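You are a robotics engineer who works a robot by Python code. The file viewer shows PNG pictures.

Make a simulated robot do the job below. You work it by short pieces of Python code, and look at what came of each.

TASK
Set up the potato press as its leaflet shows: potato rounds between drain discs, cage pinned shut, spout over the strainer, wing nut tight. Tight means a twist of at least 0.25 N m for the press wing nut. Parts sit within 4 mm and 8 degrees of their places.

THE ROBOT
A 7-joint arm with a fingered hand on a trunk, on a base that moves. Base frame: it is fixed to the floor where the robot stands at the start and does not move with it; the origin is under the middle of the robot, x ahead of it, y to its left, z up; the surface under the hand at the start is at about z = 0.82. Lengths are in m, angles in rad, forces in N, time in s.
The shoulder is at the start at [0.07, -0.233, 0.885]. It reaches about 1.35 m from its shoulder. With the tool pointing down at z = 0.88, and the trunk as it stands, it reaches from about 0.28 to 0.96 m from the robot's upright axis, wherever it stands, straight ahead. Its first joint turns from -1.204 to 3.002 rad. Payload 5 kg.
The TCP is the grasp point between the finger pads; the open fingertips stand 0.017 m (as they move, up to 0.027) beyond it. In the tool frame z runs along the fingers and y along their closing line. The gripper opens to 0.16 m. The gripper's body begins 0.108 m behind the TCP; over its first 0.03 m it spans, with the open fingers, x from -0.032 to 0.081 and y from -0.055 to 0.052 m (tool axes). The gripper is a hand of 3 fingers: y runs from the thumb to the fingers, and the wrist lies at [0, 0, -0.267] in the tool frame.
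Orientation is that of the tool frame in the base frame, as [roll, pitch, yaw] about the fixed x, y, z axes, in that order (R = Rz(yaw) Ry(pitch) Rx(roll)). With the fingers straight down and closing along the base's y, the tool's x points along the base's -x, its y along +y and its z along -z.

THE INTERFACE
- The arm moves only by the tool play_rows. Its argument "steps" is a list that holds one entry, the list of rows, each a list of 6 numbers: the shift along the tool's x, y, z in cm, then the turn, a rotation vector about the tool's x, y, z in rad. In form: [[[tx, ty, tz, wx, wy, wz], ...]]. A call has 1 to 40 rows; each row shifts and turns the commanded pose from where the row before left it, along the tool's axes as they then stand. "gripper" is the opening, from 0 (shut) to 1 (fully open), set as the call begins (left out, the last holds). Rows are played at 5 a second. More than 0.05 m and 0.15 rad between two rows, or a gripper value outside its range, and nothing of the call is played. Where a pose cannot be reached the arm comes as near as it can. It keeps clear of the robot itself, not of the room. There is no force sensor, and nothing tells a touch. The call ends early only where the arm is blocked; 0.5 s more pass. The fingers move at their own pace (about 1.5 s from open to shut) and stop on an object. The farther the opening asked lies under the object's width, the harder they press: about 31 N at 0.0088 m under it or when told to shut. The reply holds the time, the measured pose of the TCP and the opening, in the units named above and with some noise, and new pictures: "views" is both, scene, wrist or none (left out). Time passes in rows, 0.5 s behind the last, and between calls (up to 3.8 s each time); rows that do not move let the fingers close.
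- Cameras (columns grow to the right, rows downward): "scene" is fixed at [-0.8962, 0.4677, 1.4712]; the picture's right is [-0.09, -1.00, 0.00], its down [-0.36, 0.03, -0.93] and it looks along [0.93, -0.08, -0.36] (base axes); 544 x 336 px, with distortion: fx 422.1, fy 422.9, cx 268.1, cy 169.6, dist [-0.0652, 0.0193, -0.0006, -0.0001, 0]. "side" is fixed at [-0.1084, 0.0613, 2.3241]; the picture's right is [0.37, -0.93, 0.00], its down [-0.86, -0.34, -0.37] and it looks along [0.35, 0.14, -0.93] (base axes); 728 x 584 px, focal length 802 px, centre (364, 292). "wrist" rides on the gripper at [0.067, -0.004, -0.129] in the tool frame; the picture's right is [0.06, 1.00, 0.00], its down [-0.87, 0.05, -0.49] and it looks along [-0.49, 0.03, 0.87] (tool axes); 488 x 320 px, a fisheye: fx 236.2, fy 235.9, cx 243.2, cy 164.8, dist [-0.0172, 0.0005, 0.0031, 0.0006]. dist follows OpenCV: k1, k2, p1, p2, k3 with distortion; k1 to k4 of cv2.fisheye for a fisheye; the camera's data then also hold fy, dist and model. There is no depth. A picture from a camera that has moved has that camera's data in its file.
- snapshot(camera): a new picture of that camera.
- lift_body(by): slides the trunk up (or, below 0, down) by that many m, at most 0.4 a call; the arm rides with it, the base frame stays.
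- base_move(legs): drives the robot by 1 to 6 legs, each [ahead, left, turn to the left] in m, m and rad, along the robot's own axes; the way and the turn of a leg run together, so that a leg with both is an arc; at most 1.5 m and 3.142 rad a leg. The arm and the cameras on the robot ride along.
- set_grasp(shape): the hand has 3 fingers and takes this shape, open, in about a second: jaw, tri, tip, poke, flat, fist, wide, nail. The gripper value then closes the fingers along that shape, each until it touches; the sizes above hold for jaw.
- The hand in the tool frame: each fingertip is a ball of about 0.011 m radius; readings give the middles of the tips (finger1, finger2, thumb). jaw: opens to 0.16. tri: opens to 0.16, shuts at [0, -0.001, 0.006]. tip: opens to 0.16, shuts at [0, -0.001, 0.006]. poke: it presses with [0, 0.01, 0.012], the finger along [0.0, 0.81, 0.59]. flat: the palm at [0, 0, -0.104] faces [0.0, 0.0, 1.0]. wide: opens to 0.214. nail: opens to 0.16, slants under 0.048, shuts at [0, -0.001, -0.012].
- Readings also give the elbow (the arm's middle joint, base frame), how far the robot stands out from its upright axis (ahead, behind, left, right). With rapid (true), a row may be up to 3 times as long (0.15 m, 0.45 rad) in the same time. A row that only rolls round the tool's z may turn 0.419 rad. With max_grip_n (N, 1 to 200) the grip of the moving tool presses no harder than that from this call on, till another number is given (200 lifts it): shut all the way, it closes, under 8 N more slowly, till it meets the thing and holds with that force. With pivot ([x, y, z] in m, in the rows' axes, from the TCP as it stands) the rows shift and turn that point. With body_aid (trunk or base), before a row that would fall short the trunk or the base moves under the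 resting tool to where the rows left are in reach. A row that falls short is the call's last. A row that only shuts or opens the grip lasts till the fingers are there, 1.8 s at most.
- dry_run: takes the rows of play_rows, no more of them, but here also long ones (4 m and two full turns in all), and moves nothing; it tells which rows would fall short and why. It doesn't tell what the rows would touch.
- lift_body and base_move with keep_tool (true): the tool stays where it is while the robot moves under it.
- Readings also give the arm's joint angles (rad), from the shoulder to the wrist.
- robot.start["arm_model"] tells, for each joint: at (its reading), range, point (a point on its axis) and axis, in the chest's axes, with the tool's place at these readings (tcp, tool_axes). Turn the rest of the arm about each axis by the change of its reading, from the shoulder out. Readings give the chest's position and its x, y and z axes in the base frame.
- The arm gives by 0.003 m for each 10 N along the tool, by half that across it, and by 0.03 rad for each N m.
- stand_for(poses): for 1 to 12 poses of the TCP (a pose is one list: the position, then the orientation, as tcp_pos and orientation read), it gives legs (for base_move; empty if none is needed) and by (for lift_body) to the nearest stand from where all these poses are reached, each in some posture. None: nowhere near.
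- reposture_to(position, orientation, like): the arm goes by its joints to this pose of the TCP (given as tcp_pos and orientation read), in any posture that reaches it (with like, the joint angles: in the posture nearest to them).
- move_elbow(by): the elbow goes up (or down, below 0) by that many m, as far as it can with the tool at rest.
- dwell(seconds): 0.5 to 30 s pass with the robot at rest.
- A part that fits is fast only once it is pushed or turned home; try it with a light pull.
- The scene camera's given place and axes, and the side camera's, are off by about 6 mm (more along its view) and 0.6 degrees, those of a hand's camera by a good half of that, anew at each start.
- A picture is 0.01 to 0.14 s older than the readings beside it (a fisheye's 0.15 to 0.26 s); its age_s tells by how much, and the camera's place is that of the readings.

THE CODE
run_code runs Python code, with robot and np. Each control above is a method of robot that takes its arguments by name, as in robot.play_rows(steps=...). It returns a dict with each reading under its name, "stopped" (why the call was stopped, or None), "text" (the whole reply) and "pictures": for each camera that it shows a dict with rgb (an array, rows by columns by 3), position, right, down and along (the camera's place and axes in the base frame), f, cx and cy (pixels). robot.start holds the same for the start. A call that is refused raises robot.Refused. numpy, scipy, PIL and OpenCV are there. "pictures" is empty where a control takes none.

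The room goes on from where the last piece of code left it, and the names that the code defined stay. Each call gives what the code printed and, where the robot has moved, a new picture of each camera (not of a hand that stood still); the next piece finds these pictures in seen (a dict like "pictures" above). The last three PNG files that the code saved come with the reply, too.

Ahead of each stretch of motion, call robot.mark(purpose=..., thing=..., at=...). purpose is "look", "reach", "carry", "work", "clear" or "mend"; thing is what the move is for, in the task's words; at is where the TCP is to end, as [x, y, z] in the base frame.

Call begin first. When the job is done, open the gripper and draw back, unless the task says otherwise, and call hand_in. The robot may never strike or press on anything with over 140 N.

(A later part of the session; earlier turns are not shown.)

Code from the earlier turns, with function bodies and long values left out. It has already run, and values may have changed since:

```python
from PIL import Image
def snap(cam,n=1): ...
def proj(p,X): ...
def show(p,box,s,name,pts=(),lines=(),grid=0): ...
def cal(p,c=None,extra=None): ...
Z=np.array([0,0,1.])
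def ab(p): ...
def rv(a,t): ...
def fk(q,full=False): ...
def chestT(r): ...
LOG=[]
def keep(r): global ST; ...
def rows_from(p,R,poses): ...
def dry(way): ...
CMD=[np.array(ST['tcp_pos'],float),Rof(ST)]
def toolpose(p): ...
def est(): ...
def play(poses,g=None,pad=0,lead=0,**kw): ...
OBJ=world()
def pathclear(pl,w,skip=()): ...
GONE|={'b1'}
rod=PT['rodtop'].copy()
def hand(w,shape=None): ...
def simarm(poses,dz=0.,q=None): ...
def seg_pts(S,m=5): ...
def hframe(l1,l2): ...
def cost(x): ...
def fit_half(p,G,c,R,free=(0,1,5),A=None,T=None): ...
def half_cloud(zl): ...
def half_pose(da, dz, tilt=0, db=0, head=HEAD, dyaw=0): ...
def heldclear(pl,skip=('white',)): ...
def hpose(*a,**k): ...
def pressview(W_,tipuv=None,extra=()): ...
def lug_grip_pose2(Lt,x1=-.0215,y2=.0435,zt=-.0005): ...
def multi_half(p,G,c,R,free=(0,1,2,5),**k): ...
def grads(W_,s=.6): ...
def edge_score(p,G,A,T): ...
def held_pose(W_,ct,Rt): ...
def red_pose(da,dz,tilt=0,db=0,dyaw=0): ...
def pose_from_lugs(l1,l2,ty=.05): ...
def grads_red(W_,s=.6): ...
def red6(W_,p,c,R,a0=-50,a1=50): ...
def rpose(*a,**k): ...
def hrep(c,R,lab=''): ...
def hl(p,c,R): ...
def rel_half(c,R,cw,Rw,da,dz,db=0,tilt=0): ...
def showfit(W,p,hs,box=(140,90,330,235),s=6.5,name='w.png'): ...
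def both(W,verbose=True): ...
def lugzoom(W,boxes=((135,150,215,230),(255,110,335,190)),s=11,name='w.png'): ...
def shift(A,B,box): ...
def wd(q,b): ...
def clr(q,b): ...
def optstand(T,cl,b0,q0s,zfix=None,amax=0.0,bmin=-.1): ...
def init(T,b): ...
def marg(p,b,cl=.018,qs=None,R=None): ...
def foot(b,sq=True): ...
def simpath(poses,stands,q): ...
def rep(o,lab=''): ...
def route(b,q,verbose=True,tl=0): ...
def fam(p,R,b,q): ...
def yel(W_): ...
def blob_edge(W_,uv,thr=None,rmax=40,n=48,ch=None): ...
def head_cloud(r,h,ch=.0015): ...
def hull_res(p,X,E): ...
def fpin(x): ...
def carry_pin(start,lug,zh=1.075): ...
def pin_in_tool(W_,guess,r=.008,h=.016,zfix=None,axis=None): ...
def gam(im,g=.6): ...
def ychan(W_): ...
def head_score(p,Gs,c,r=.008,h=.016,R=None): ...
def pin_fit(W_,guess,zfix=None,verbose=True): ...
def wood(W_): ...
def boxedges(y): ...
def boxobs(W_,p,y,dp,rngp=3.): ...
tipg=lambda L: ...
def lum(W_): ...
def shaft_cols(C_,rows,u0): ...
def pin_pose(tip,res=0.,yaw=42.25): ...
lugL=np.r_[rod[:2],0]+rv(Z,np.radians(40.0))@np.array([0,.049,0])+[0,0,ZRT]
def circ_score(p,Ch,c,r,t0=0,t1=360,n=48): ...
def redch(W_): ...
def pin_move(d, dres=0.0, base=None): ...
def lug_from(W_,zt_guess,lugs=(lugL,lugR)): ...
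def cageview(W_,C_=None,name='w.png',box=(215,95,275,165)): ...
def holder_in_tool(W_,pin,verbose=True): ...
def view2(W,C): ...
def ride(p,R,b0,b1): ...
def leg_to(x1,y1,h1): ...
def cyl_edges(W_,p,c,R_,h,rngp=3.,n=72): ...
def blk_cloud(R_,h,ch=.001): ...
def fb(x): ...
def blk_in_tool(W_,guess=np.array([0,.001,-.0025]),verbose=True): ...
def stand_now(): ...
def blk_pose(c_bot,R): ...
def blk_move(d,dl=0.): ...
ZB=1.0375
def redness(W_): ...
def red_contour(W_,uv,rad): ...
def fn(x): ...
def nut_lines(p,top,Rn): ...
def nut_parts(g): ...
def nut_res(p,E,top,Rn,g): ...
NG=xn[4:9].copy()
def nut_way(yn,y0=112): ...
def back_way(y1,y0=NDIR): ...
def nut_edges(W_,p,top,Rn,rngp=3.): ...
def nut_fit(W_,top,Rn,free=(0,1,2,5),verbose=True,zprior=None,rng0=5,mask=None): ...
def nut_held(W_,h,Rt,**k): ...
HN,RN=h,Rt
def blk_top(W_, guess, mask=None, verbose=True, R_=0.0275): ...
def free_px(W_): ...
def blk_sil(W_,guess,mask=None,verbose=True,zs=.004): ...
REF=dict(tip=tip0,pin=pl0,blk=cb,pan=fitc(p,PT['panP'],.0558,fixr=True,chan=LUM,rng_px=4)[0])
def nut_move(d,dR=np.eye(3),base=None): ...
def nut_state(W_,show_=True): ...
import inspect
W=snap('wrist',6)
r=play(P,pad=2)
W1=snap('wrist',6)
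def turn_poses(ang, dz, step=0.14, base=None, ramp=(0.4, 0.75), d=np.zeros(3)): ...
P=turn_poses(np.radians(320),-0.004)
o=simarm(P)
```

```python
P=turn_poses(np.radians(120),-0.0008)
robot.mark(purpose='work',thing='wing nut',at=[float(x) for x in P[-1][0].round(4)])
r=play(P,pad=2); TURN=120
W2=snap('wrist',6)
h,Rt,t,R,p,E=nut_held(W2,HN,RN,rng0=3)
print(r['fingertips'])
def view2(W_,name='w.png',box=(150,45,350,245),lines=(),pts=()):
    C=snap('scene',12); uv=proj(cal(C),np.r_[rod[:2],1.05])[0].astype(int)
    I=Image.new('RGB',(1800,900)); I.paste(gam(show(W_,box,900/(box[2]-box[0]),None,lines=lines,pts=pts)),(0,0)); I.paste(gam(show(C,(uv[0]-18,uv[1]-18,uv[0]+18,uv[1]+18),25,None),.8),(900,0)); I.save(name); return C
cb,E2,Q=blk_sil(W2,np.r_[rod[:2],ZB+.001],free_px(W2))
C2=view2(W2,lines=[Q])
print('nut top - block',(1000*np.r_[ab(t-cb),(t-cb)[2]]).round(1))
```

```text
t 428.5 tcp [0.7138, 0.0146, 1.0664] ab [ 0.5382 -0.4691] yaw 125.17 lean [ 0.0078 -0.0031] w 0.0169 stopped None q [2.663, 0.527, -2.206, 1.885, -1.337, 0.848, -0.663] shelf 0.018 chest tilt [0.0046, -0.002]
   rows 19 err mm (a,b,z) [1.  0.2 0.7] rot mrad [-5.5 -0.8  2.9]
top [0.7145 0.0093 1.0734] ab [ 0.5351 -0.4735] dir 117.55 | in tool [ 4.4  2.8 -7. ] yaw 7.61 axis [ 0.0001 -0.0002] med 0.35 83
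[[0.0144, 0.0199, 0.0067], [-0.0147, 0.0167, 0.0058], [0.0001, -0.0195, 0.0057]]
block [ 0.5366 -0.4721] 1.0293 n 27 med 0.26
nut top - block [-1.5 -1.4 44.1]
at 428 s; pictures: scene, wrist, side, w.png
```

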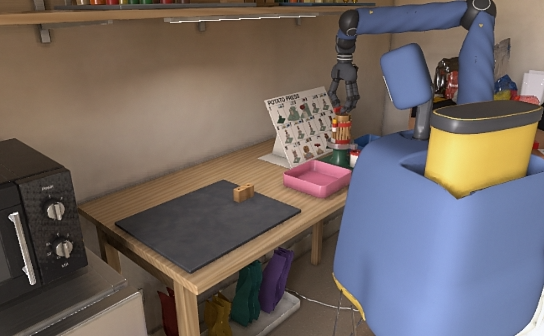

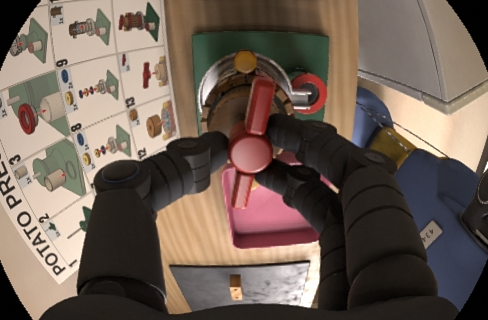

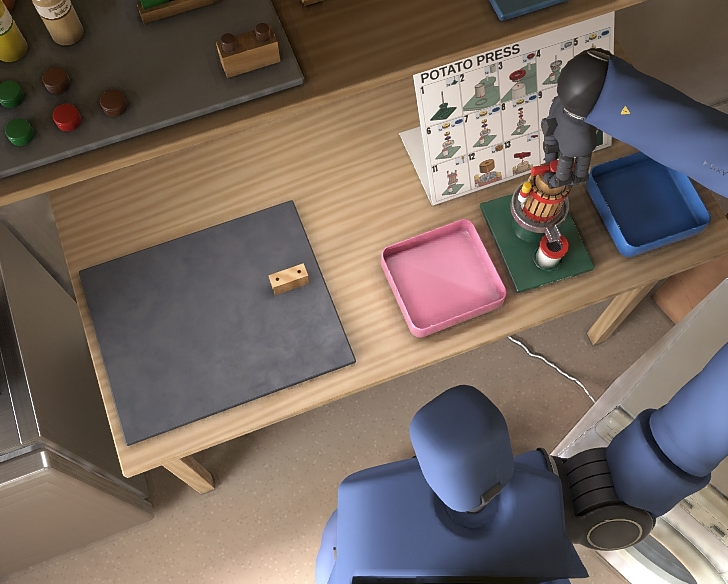

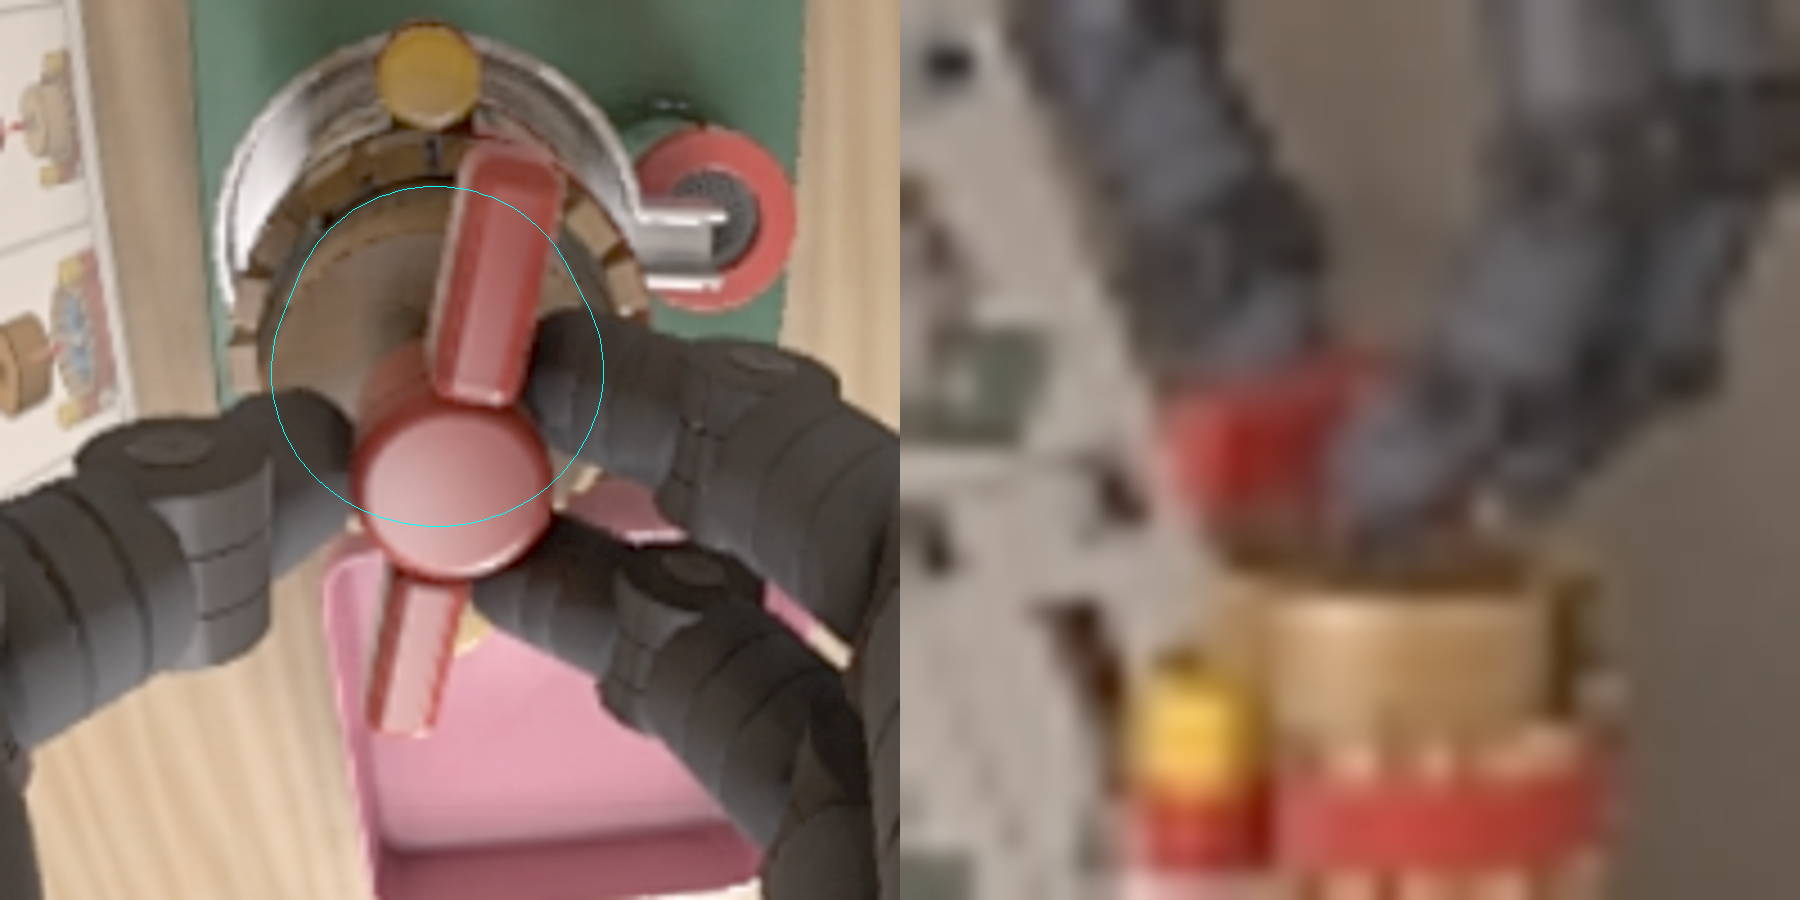

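```python
W2=snap('wrist',10)
h,Rt,t,R,p,E=nut_held(W2,HN,RN,rng0=4)
h1,Rt1,t1,R1,p1,E1=nut_held(W1,HN,RN,rng0=3)
I=Image.new('RGB',(1600,1120))
I.paste(gam(show(W1,(200,65,300,225),7,None,pts=E1,lines=nut_lines(p1,t1,R1))),(0,0)); I.paste(gam(show(W2,(200,65,300,225),7,None,pts=E,lines=nut_lines(p,t,R))),(800,0)); I.save('w.png')
```

```text
top [0.7144 0.0094 1.0729] ab [ 0.5351 -0.4734] dir 117.62 | in tool [ 4.3  2.9 -6.5] yaw 7.54 axis [ 0.0001 -0.0002] med 0.34 77
top [0.7149 0.0138 1.0734] ab [ 0.5385 -0.4705] dir 61.41 | in tool [ 0.9  2.  -2.3] yaw 3.68 axis [0.0003 0.0001] med 0.23 108
at 428 s; pictures: w.png
```

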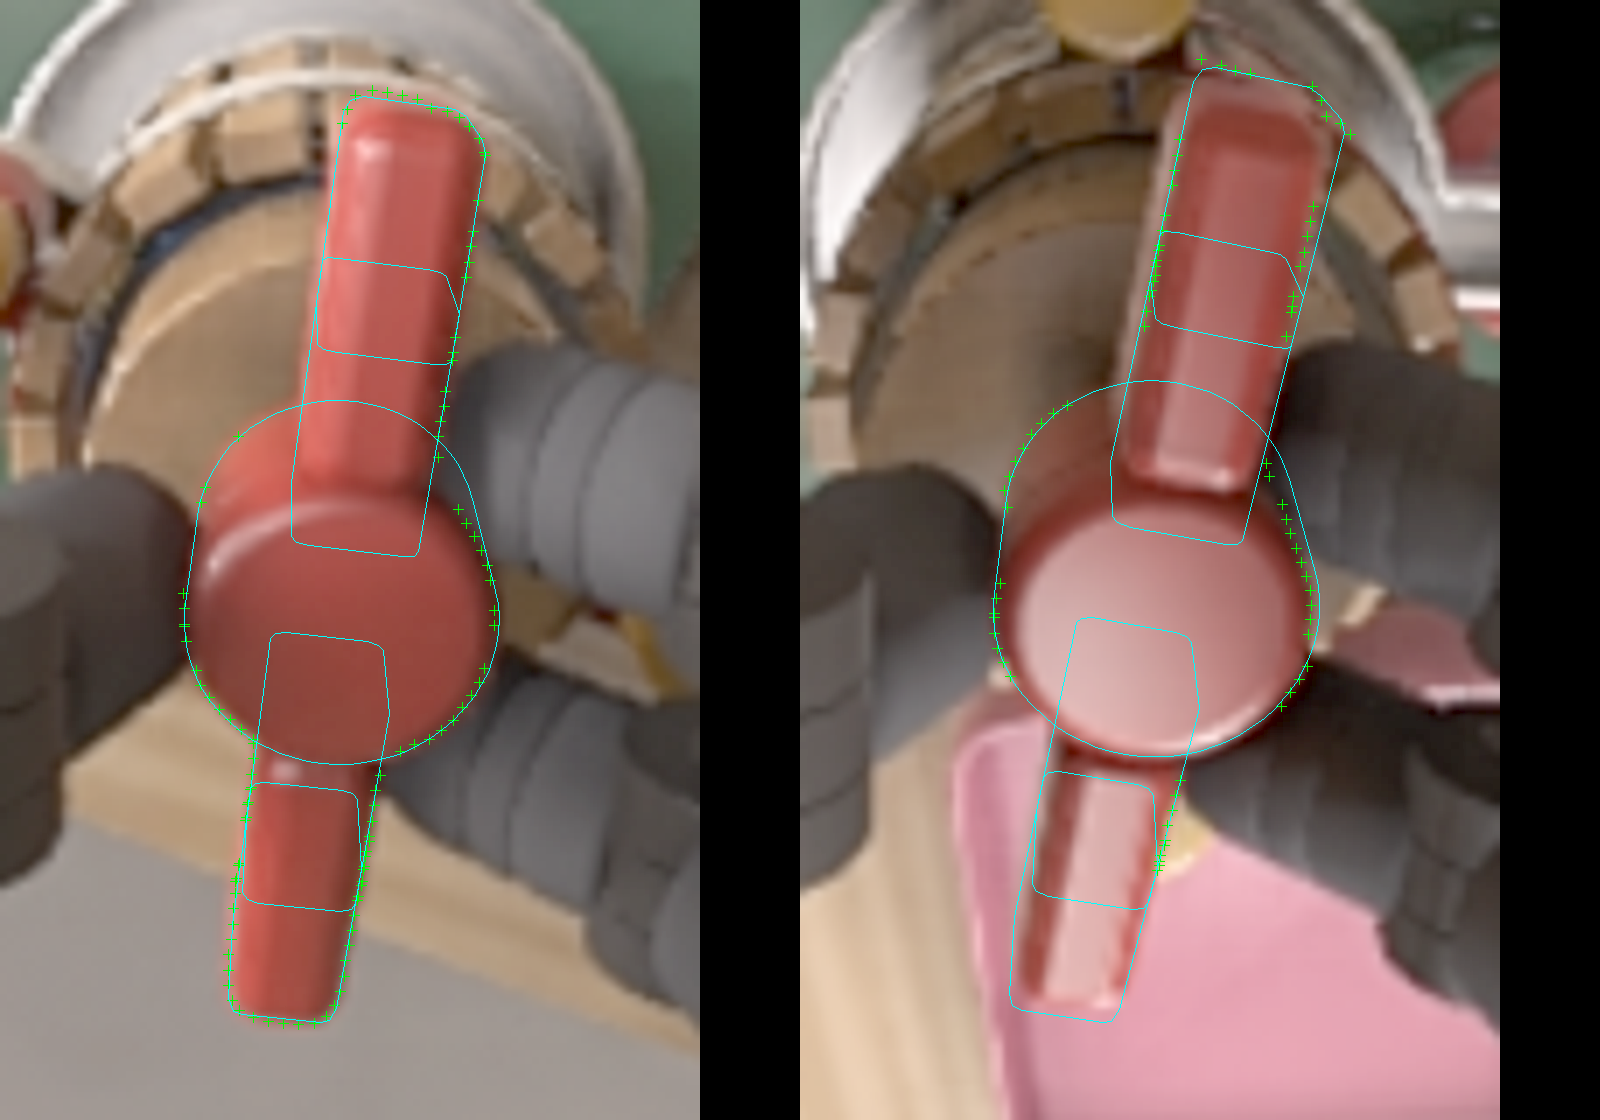

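```python
P=turn_poses(np.radians(195),-0.0035)
print(simarm(P)[-1][1].round(2), min(x[0] for x in simarm(P)))
robot.mark(purpose='work',thing='wing nut',at=[float(x) for x in P[-1][0].round(4)])
r=play(P,pad=2); TURN+=195
W3=snap('wrist',8)
h,Rt,t,R,p,E=nut_held(W3,HN,rv(Z,np.radians(4))@RN,rng0=4)
print(r['fingertips'], r["joints allow a turn about the tool's z of"])
C3=view2(W3,lines=nut_lines(p,t,R),pts=E[::2])
```

```text
[ 2.57  0.58 -2.07  1.88 -1.47  0.8   2.72] 0.014693590139342905
t 434.3 tcp [0.7124, 0.0096, 1.0651] ab [ 0.5338 -0.4719] yaw -70.05 lean [ 0.0018 -0.0068] w 0.0179 stopped None q [2.655, 0.536, -2.192, 1.888, -1.358, 0.843, 2.737] shelf 0.021 chest tilt [0.0045, -0.0027]
   rows 29 err mm (a,b,z) [ 1.1 -1.5  2.9] rot mrad [-8.9  0.9 -0.9]
top [0.7131 0.0112 1.0677] ab [ 0.5354 -0.4711] dir 105.29 | in tool [ 1.5  1.7 -2.9] yaw 4.65 axis [ 0.0002 -0.0003] med 0.2 101
[[0.0146, 0.0192, 0.0066], [-0.0147, 0.0167, 0.0058], [0.0004, -0.0209, 0.0038]] [0.175, -5.76]
at 434 s; pictures: scene, wrist, side, w.png
```

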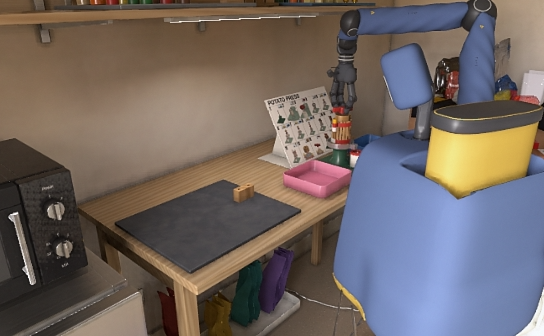

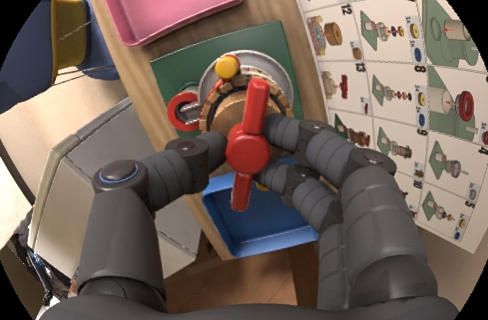

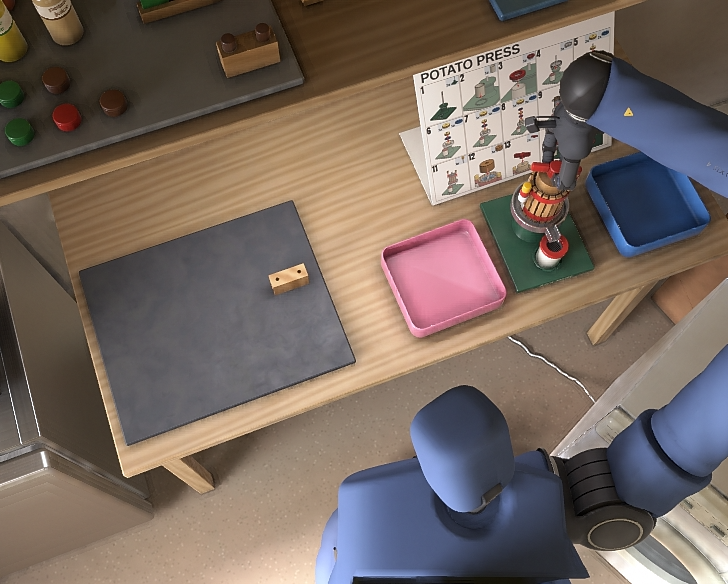

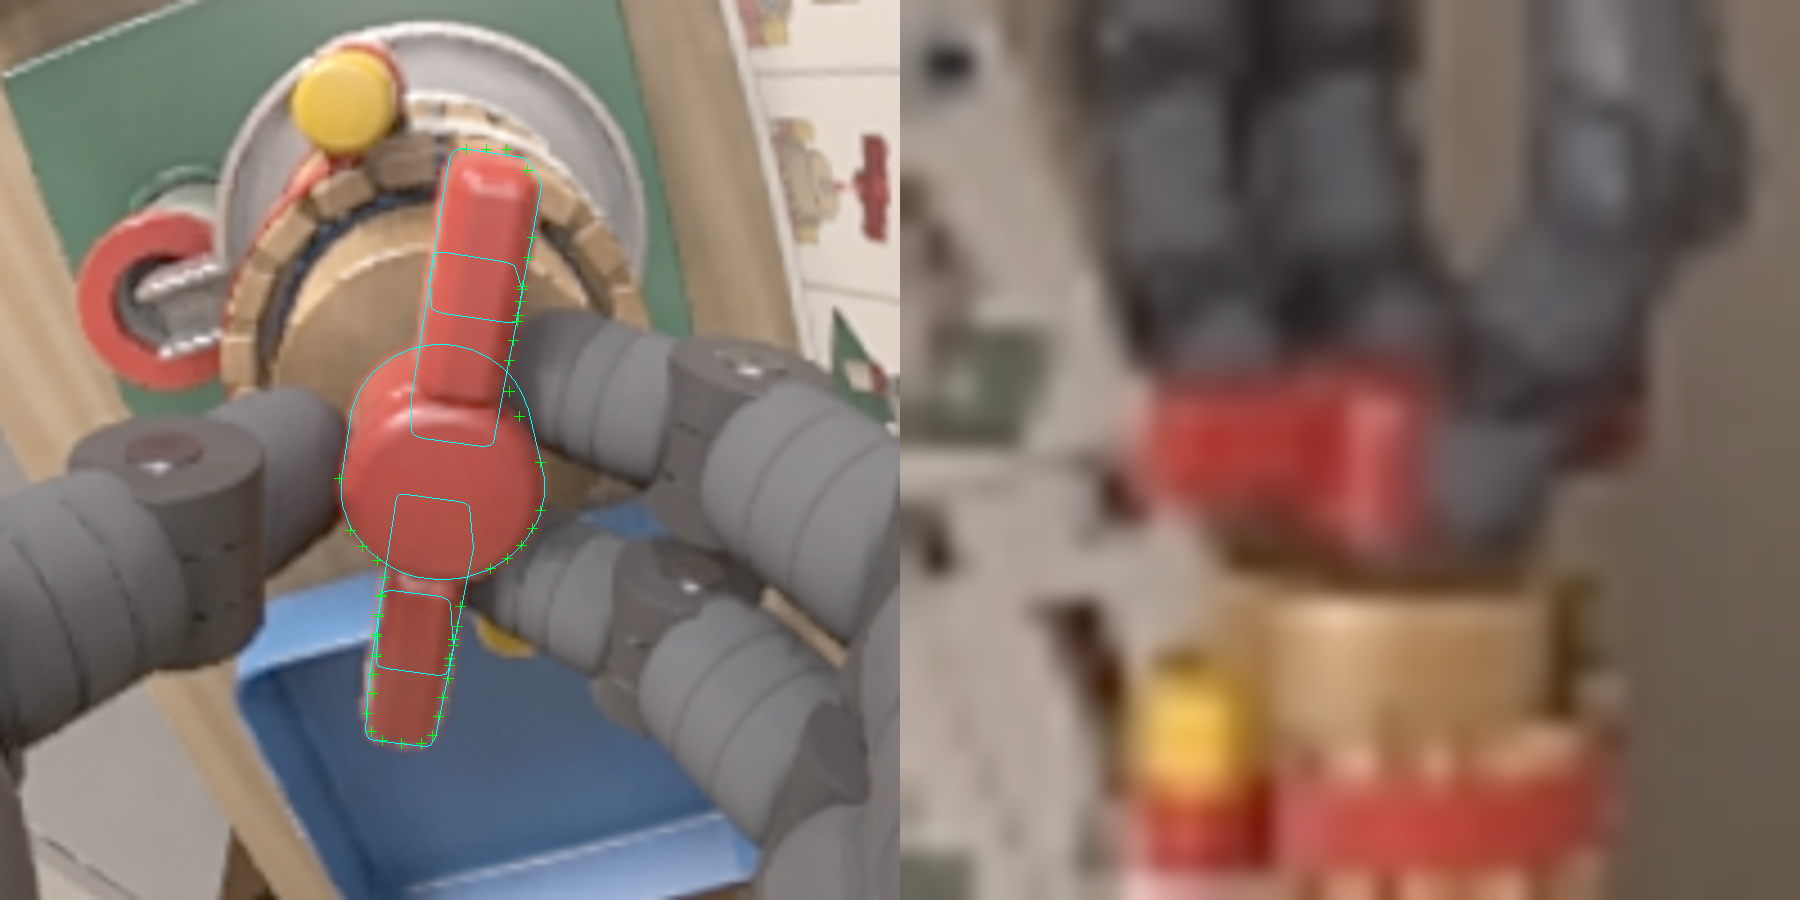

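```python
am=robot.start['arm_model']
print([j['range'] for j in (am['joints'] if 'joints' in am else am)])
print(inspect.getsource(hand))
for L in LOG[-5:]:
    c,Rc=chestT(L); p0,R0=fk(np.array(L['joint angles'])); print(L['clock'],L['tcp_pos'],(c+Rc@p0).round(4))
for w in (0.018,0.04,0.06,0.08,0.1,0.11,0.12):
    H=hand(w); i=np.argmax(H[:,2]+H[:,3]); print(w,H[i].round(4))
```

```text
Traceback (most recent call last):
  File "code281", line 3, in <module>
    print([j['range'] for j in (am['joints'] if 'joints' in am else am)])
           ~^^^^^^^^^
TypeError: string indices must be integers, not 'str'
at 434 s; pictures: none, as the robot has not moved
```

```python
print(am)
for L in LOG[-5:]:
    c,Rc=chestT(L); p0,R0=fk(np.array(L['joint angles'])); print(L['clock'],L['tcp_pos'],(c+Rc@p0).round(4))
for w in (0.018,0.04,0.06,0.08,0.1,0.11,0.12):
    H=hand(w); i=np.argmax(H[:,2]+H[:,3]); print(w,H[i].round(4))
import collections
d=collections.defaultdict(list)
for L in LOG:
    if L.get('shape')=='jaw': d[round(L['width'],2)].append(L['fingertips'][0][1:]+L['fingertips'][2][1:])
for k in sorted(d): print(k,np.median(d[k],axis=0).round(4),len(d[k]))
```

```text
{'at': [2.73423, -0.00628, -1.63031, 1.58685, -1.46032, 1.16064, 1.62647], 'range': [[-1.15192, 2.96706], [-0.40143, 2.56563], [-2.56563, 2.56563], [0.03491, 2.51327], [-1.46608, 1.46608], [-2.00713, 2.00713], [-3.00197, 3.00197]], 'point': [[0.0677, -0.1445, 0.0008], [0.0677, -0.2324, 0.0009], [0.1341, -0.2312, 0.1558], [0.2908, -0.1908, 0.516], [0.3251, 0.2334, 0.5316], [0.4116, 0.2381, 0.4944], [0.4118, 0.2381, 0.4394]], 'axis': [[0.0, -1.0, 0.0009], [0.9192, -0.0003, -0.3937], [0.3937, 0.0071, 0.9192], [-0.9177, 0.0598, 0.3926], [0.3945, 0.0231, 0.9186], [-0.0556, 0.9985, -0.0013], [0.0039, -0.001,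 -1.0]], 'slides': [False, False, False, False, False, False, False], 'tcp': [0.4126, 0.2379, 0.2276], 'tool_axes': [[-1.0, 0.0, -0.0039], [0.0, 1.0, -0.001], [0.0039, -0.001, -1.0]]}
422.7 [0.7083, 0.0109, 1.077] [0.7046 0.0117 1.0782]
423.6 [0.7106, 0.0137, 1.0725] [0.7072 0.013  1.0749]
424.5 [0.7118, 0.0124, 1.0694] [0.7086 0.0141 1.0714]
428.5 [0.7138, 0.0146, 1.0664] [0.71   0.0141 1.0675]
434.3 [0.7124, 0.0096, 1.0651] [0.709  0.0089 1.0672]
0.018 [0.015  0.0195 0.006  0.012 ]
0.04 [0.015 0.03  0.006 0.012]
0.06 [0.015 0.04  0.006 0.012]
0.08 [0.015  0.0501 0.006  0.012 ]
0.1 [0.015  0.0602 0.006  0.012 ]
0.11 [0.015  0.0652 0.006  0.012 ]
0.12 [0.015  0.0703 0.006  0.012 ]
0.0 [ 0.0116  0.0058 -0.0124  0.0049] 22
0.01 [ 0.0159  0.0061 -0.0177  0.0052] 9
0.02 [ 0.0194  0.0056 -0.0217  0.0048] 9
0.03 [ 0.0237  0.0063 -0.0249  0.0049] 11
0.04 [ 0.0287  0.006  -0.0314  0.0054] 7
0.05 [ 0.0354  0.006  -0.0348  0.0045] 12
0.06 [ 0.0431  0.0058 -0.0429  0.0049] 5
0.07 [ 0.0439  0.0062 -0.0458  0.0046] 7
0.08 [ 0.0486  0.0061 -0.0547  0.0052] 15
0.09 [ 0.0474  0.006  -0.0634  0.0048] 2
0.1 [ 0.0569  0.0059 -0.0651  0.0051] 6
0.11 [ 0.0661  0.0075 -0.0681  0.0046] 2
0.12 [ 0.0716  0.0063 -0.0731  0.0042] 5
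0.13 [ 0.0778  0.0062 -0.0797  0.005 ] 1
0.14 [ 0.0807  0.0064 -0.0816  0.0049] 4
0.15 [ 0.0862  0.0064 -0.087   0.0056] 4
0.16 [ 0.0901  0.0064 -0.0918  0.005 ] 3
at 434 s; pictures: none, as the robot has not moved
```

```python
AX=(CMD[0]+CMD[1]@(HN+[0,0,NG[1]]))[:2].copy(); print('axis cmd',AX)
def roll_rows(ang,top=.36,up=(.1,.2,.3),down=(.26,.15,.06)):
    n=max(0,int(np.ceil((abs(ang)-sum(up)-sum(down))/top))); st=np.array(list(up)+[top]*n+list(down)); return st*ang/st.sum()
def windback(ang,z,g=0.11,hn=np.array([.0006,.0022,0.0215]),lead=3):
    Rf=CMD[1]@rv(Z,-ang); pf=np.r_[AX,0]-Rf@hn; pf[2]=z
    P=[(CMD[0]+(pf-CMD[0])*k/lead,CMD[1]) for k in range(1,lead+1)]
    for a in np.cumsum(roll_rows(ang)): P.append((pf,CMD[1]@rv(Z,-a)))
    return P
P=windback(5.66,1.0642)
o=simarm(P); print(len(P),o[-1][1].round(2),min(x[0] for x in o)); print(P[-1][0])
print(np.round(rows_from(CMD[0],CMD[1],P),3)[:8])
print(min(pathclear(P[3:],0.11,skip=('nut','nutP','rod'))))
print(robot.dry_run(steps=[rows_from(CMD[0],CMD[1],P)])['text'].split('\nfingertips')[0])
```

```text
axis cmd [0.7122 0.0117]
Traceback (most recent call last):
  File "code283", line 11, in <module>
    o=simarm(P); print(len(P),o[-1][1].round(2),min(x[0] for x in o)); print(P[-1][0])
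  File "code100", line 3, in simarm
    p0,R0=fk(q0); off=np.array(ST['tcp_pos'])-(c-[0,0,dz]+Rc@p0)
          ~~^^^^
  File "code9", line 12, in fk
    J.append((R@PP[i]+t,R@AX[i])); Ri=rv(AX[i],q[i]-q0[i]); t=R@(PP[i]-Ri@PP[i])+t; R=R@Ri
                        ~^~~~~~
ValueError: matmul: Input operand 1 does not have enough dimensions (has 0, gufunc core with signature (n?,k),(k,m?)->(n?,m?) requires 1)
at 434 s; pictures: none, as the robot has not moved
```

```python
NAX=AX.copy()
AX=np.array(am['axis']); AX=AX/np.linalg.norm(AX,axis=1)[:,None]
c,Rc=chestT(ST); print((c+Rc@fk(np.array(ST['joint angles']))[0]).round(4))
def windback(ang,z,g=0.11,hn=np.array([.0006,.0022,0.0215]),lead=3):
    Rf=CMD[1]@rv(Z,-ang); pf=np.r_[NAX,0]-Rf@hn; pf[2]=z
    P=[(CMD[0]+(pf-CMD[0])*k/lead,CMD[1]) for k in range(1,lead+1)]
    for a in np.cumsum(roll_rows(ang)): P.append((pf,CMD[1]@rv(Z,-a)))
    return P
P=windback(5.66,1.0642)
o=simarm(P); print(len(P),o[-1][1].round(2),min(x[0] for x in o)); print(P[-1][0],CMD[0])
print(np.round(rows_from(CMD[0],CMD[1],P),3)[:8])
print(min(pathclear(P[3:],0.11,skip=('nut','nutP','rod'))))
print(robot.dry_run(steps=[rows_from(CMD[0],CMD[1],P)])['text'].split('\nfingertips')[0])
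```

```text
[0.709  0.0089 1.0672]
22 [ 2.87  0.36 -2.57  1.93 -0.88  0.98 -2.77] 0.021432320022171894
[0.71   0.0117 1.0642] [0.7106 0.01   1.0622]
[[ 0.062 -0.001 -0.066  0.     0.     0.   ]
 [ 0.062 -0.001 -0.066  0.     0.     0.   ]
 [ 0.062 -0.001 -0.066  0.     0.     0.   ]
 [ 0.     0.     0.    -0.     0.    -0.098]
 [ 0.     0.     0.    -0.     0.    -0.197]
 [ 0.     0.     0.    -0.    -0.    -0.295]
 [ 0.     0.     0.     0.     0.    -0.354]
 [ 0.     0.     0.    -0.    -0.    -0.354]]
(0.0177, 'pinR')
every row is in reach
at 434 s; pictures: scene, wrist, side
```

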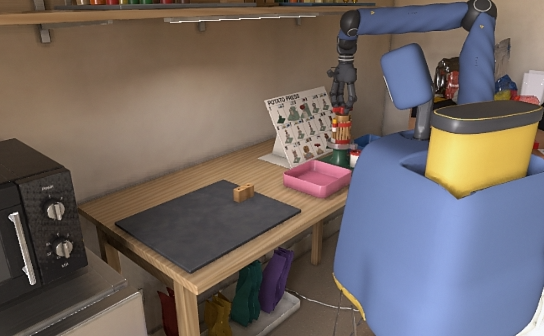

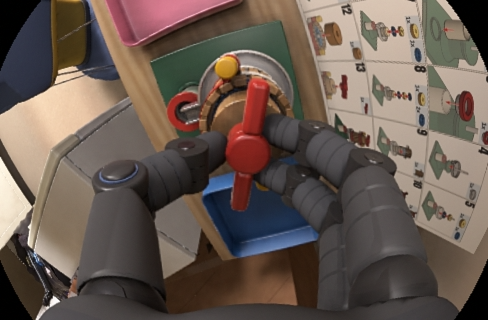

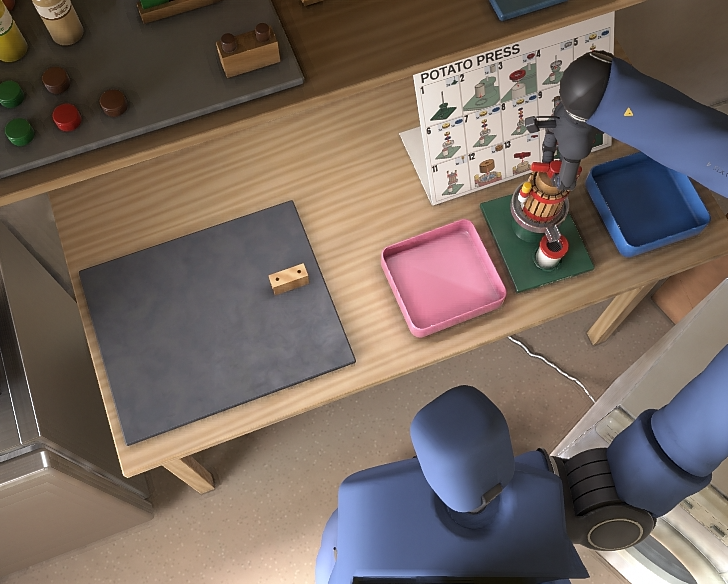

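```python
robot.mark(purpose='reach',thing='wing nut',at=[float(x) for x in P[-1][0].round(4)])
r=play(P,g=0.11,pad=1)
W4=snap('wrist',8)
t4,R4,p,E=nut_fit(W4,t,R,rng0=5)
print(r['fingertips'], r["joints allow a turn about the tool's z of"])
cb,E2,Q=blk_sil(W4,np.r_[rod[:2],ZB+.001],free_px(W4))
pn=pin_fit(W4,lugL,zfix=REF['pin'][2])[0]
C4=view2(W4,lines=nut_lines(p,t4,R4)+[Q],pts=E[::2])
print('nut top - block',(1000*np.r_[ab(t4-cb),(t4-cb)[2]]).round(1))
```

```text
t 441.0 tcp [0.7101, 0.0136, 1.0651] ab [ 0.5348 -0.4674] yaw -105.69 lean [-0.0035  0.001 ] w 0.108 stopped None q [2.787, 0.443, -2.407, 1.911, -1.103, 0.929, -2.85] shelf 0.029 chest tilt [0.0041, -0.002]
   rows 23 err mm (a,b,z) [1.4 1.3 0.9] rot mrad [ 0.4 -0.4  0.3]
top [0.7123 0.0112 1.0685] ab [ 0.5348 -0.4707] dir 105.61 | in tool [-0.5  2.7 -3.4] yaw -31.18 axis [ 0.0032 -0.0056] med 0.24 73
[[0.0144, 0.0653, 0.0067], [-0.0152, 0.0643, 0.0058], [0.0001, -0.0668, 0.0051]] [5.934, -0.175]
block [ 0.5348 -0.4721] 1.0371 n 54 med 0.21
head base [0.68   0.0476 1.0153] ab [ 0.5353 -0.4219] in tool [ 26.  -38.2  49.8] score 0.13
nut top - block [ 0.   1.5 31.4]
at 441 s; pictures: scene, wrist, side, w.png
```

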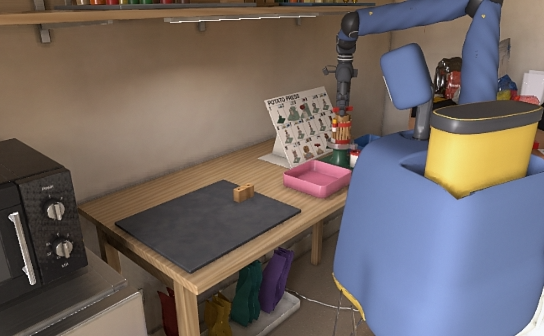

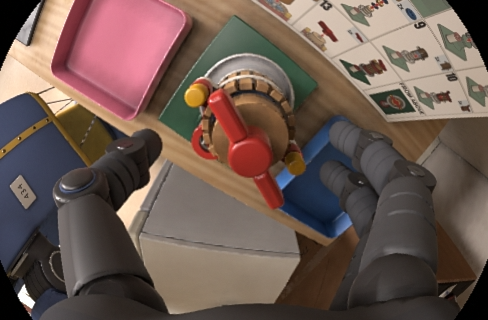

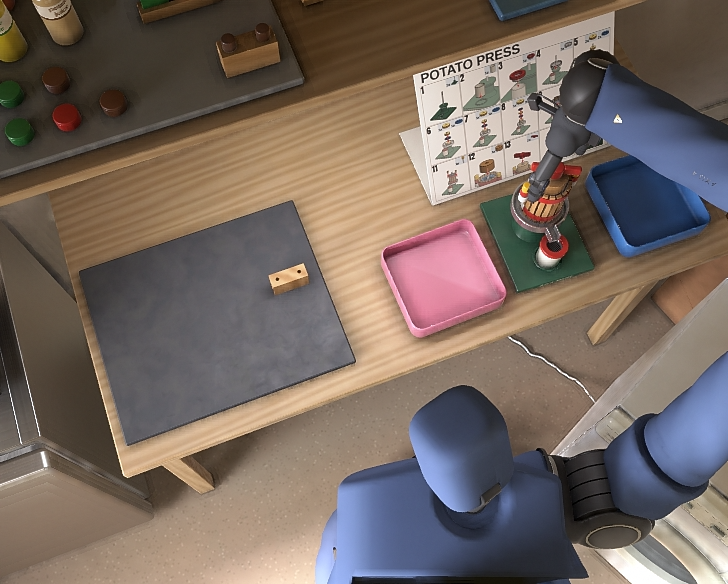

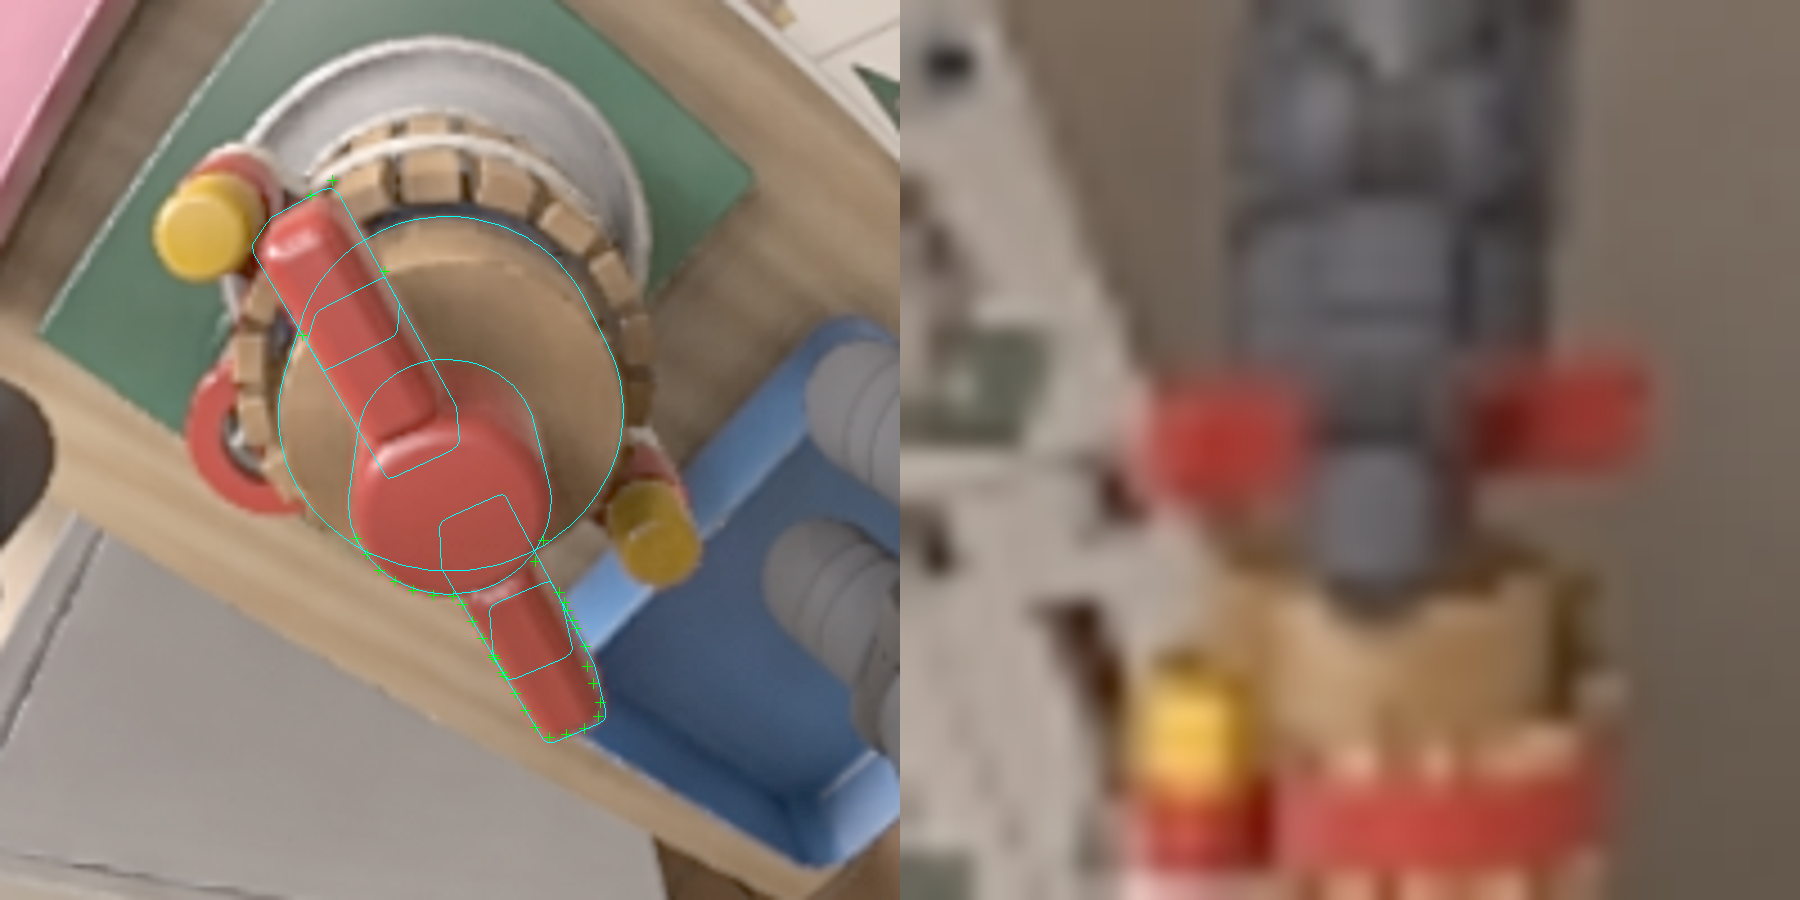

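```python
r=play([],g=0.0,lead=1,pad=1,max_grip_n=10)
W5=snap('wrist',8)
print(r['fingertips'])
tp,tR=toolpose(cal(W5))
I=gam(show(W5,(150,45,350,245),4.5,None)); I.save('w.png')
```

```text
t 445.4 tcp [0.7111, 0.0134, 1.0663] ab [ 0.5354 -0.4682] yaw -105.57 lean [-0.0035  0.001 ] w 0.0208 stopped None q [2.787, 0.443, -2.409, 1.911, -1.103, 0.929, -2.854] shelf 0.028 chest tilt [0.0044, -0.0016]
   rows 2 err mm (a,b,z) [2.  0.5 2.1] rot mrad [ 0.4 -0.4  2.3]
[[0.0154, 0.017, 0.0061], [-0.0154, 0.0272, 0.0059], [0.0, -0.0198, 0.0056]]
at 445 s; pictures: scene, wrist, side, w.png
```

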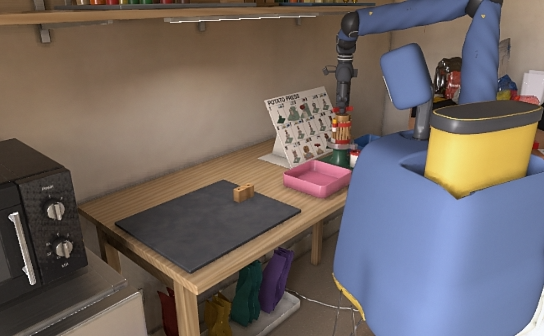

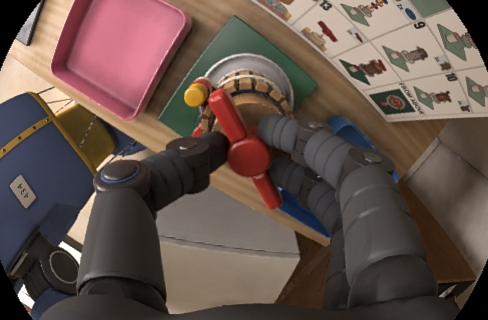

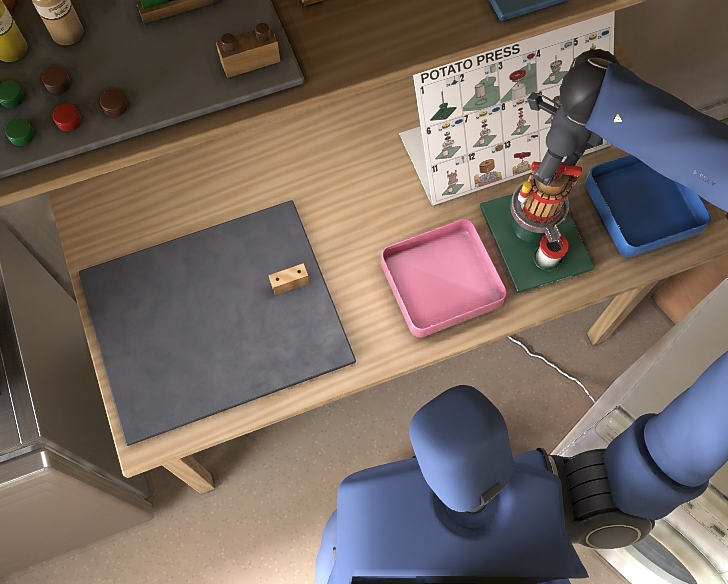

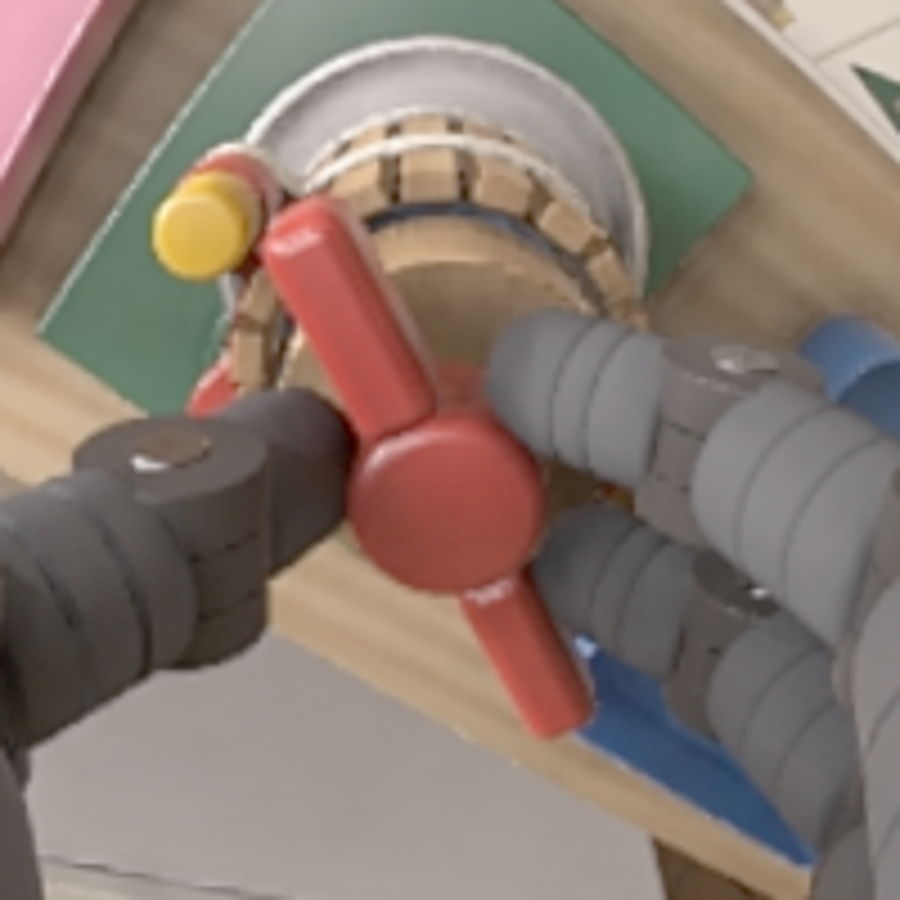

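```python
HN=np.array([.0004,.0023,-.003]); 
h5,Rt5,t5,R5,p,E=nut_held(W5,HN,rv(Z,np.radians(-28-3.7))@RN,rng0=4)
P=turn_poses(5.68,-0.0042,step=0.1475,ramp=(0.45,)); print(len(P))
o=simarm(P); print(o[-1][1].round(2),min(x[0] for x in o))
robot.mark(purpose='work',thing='wing nut',at=[float(x) for x in P[-1][0].round(4)])
r=play(P); TURN+=325+3
W6=snap('wrist',8)
h6,Rt6,t6,R6,p,E=nut_held(W6,HN,Rt5,rng0=5)
print(r['fingertips'], r["joints allow a turn about the tool's z of"])
C6=view2(W6,lines=nut_lines(p,t6,R6),pts=E[::2])
```

```text
top [0.7129 0.0109 1.0659] ab [ 0.535  -0.4713] dir 104.41 | in tool [-2.3  2.4 -0.5] yaw -29.93 axis [ 0.0003 -0.0001] med 0.25 81
40
[ 2.57  0.58 -2.07  1.89 -1.47  0.8   2.74] 0.01658657367618177
t 453.8 tcp [0.7084, 0.013, 1.0635] ab [ 0.5331 -0.4667] yaw -71.31 lean [ 0.0013 -0.0027] w 0.0198 stopped None q [2.644, 0.543, -2.173, 1.89, -1.368, 0.838, 2.763] shelf 0.022 chest tilt [0.0042, -0.0017]
   rows 40 err mm (a,b,z) [0.4 3.2 3.5] rot mrad [-3.8 -2.5 -2.9]
top [0.7119 0.0101 1.0664] ab [ 0.5338 -0.4712] dir 138.62 | in tool [-3.2  2.8 -1.9] yaw -29.82 axis [ 0.0003 -0.0001] med 0.2 34
[[0.0151, 0.0149, 0.0052], [-0.0149, 0.023, 0.0046], [0.0006, -0.0201, 0.0046]] [0.175, -5.76]
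at 454 s; pictures: scene, wrist, side, w.png
```

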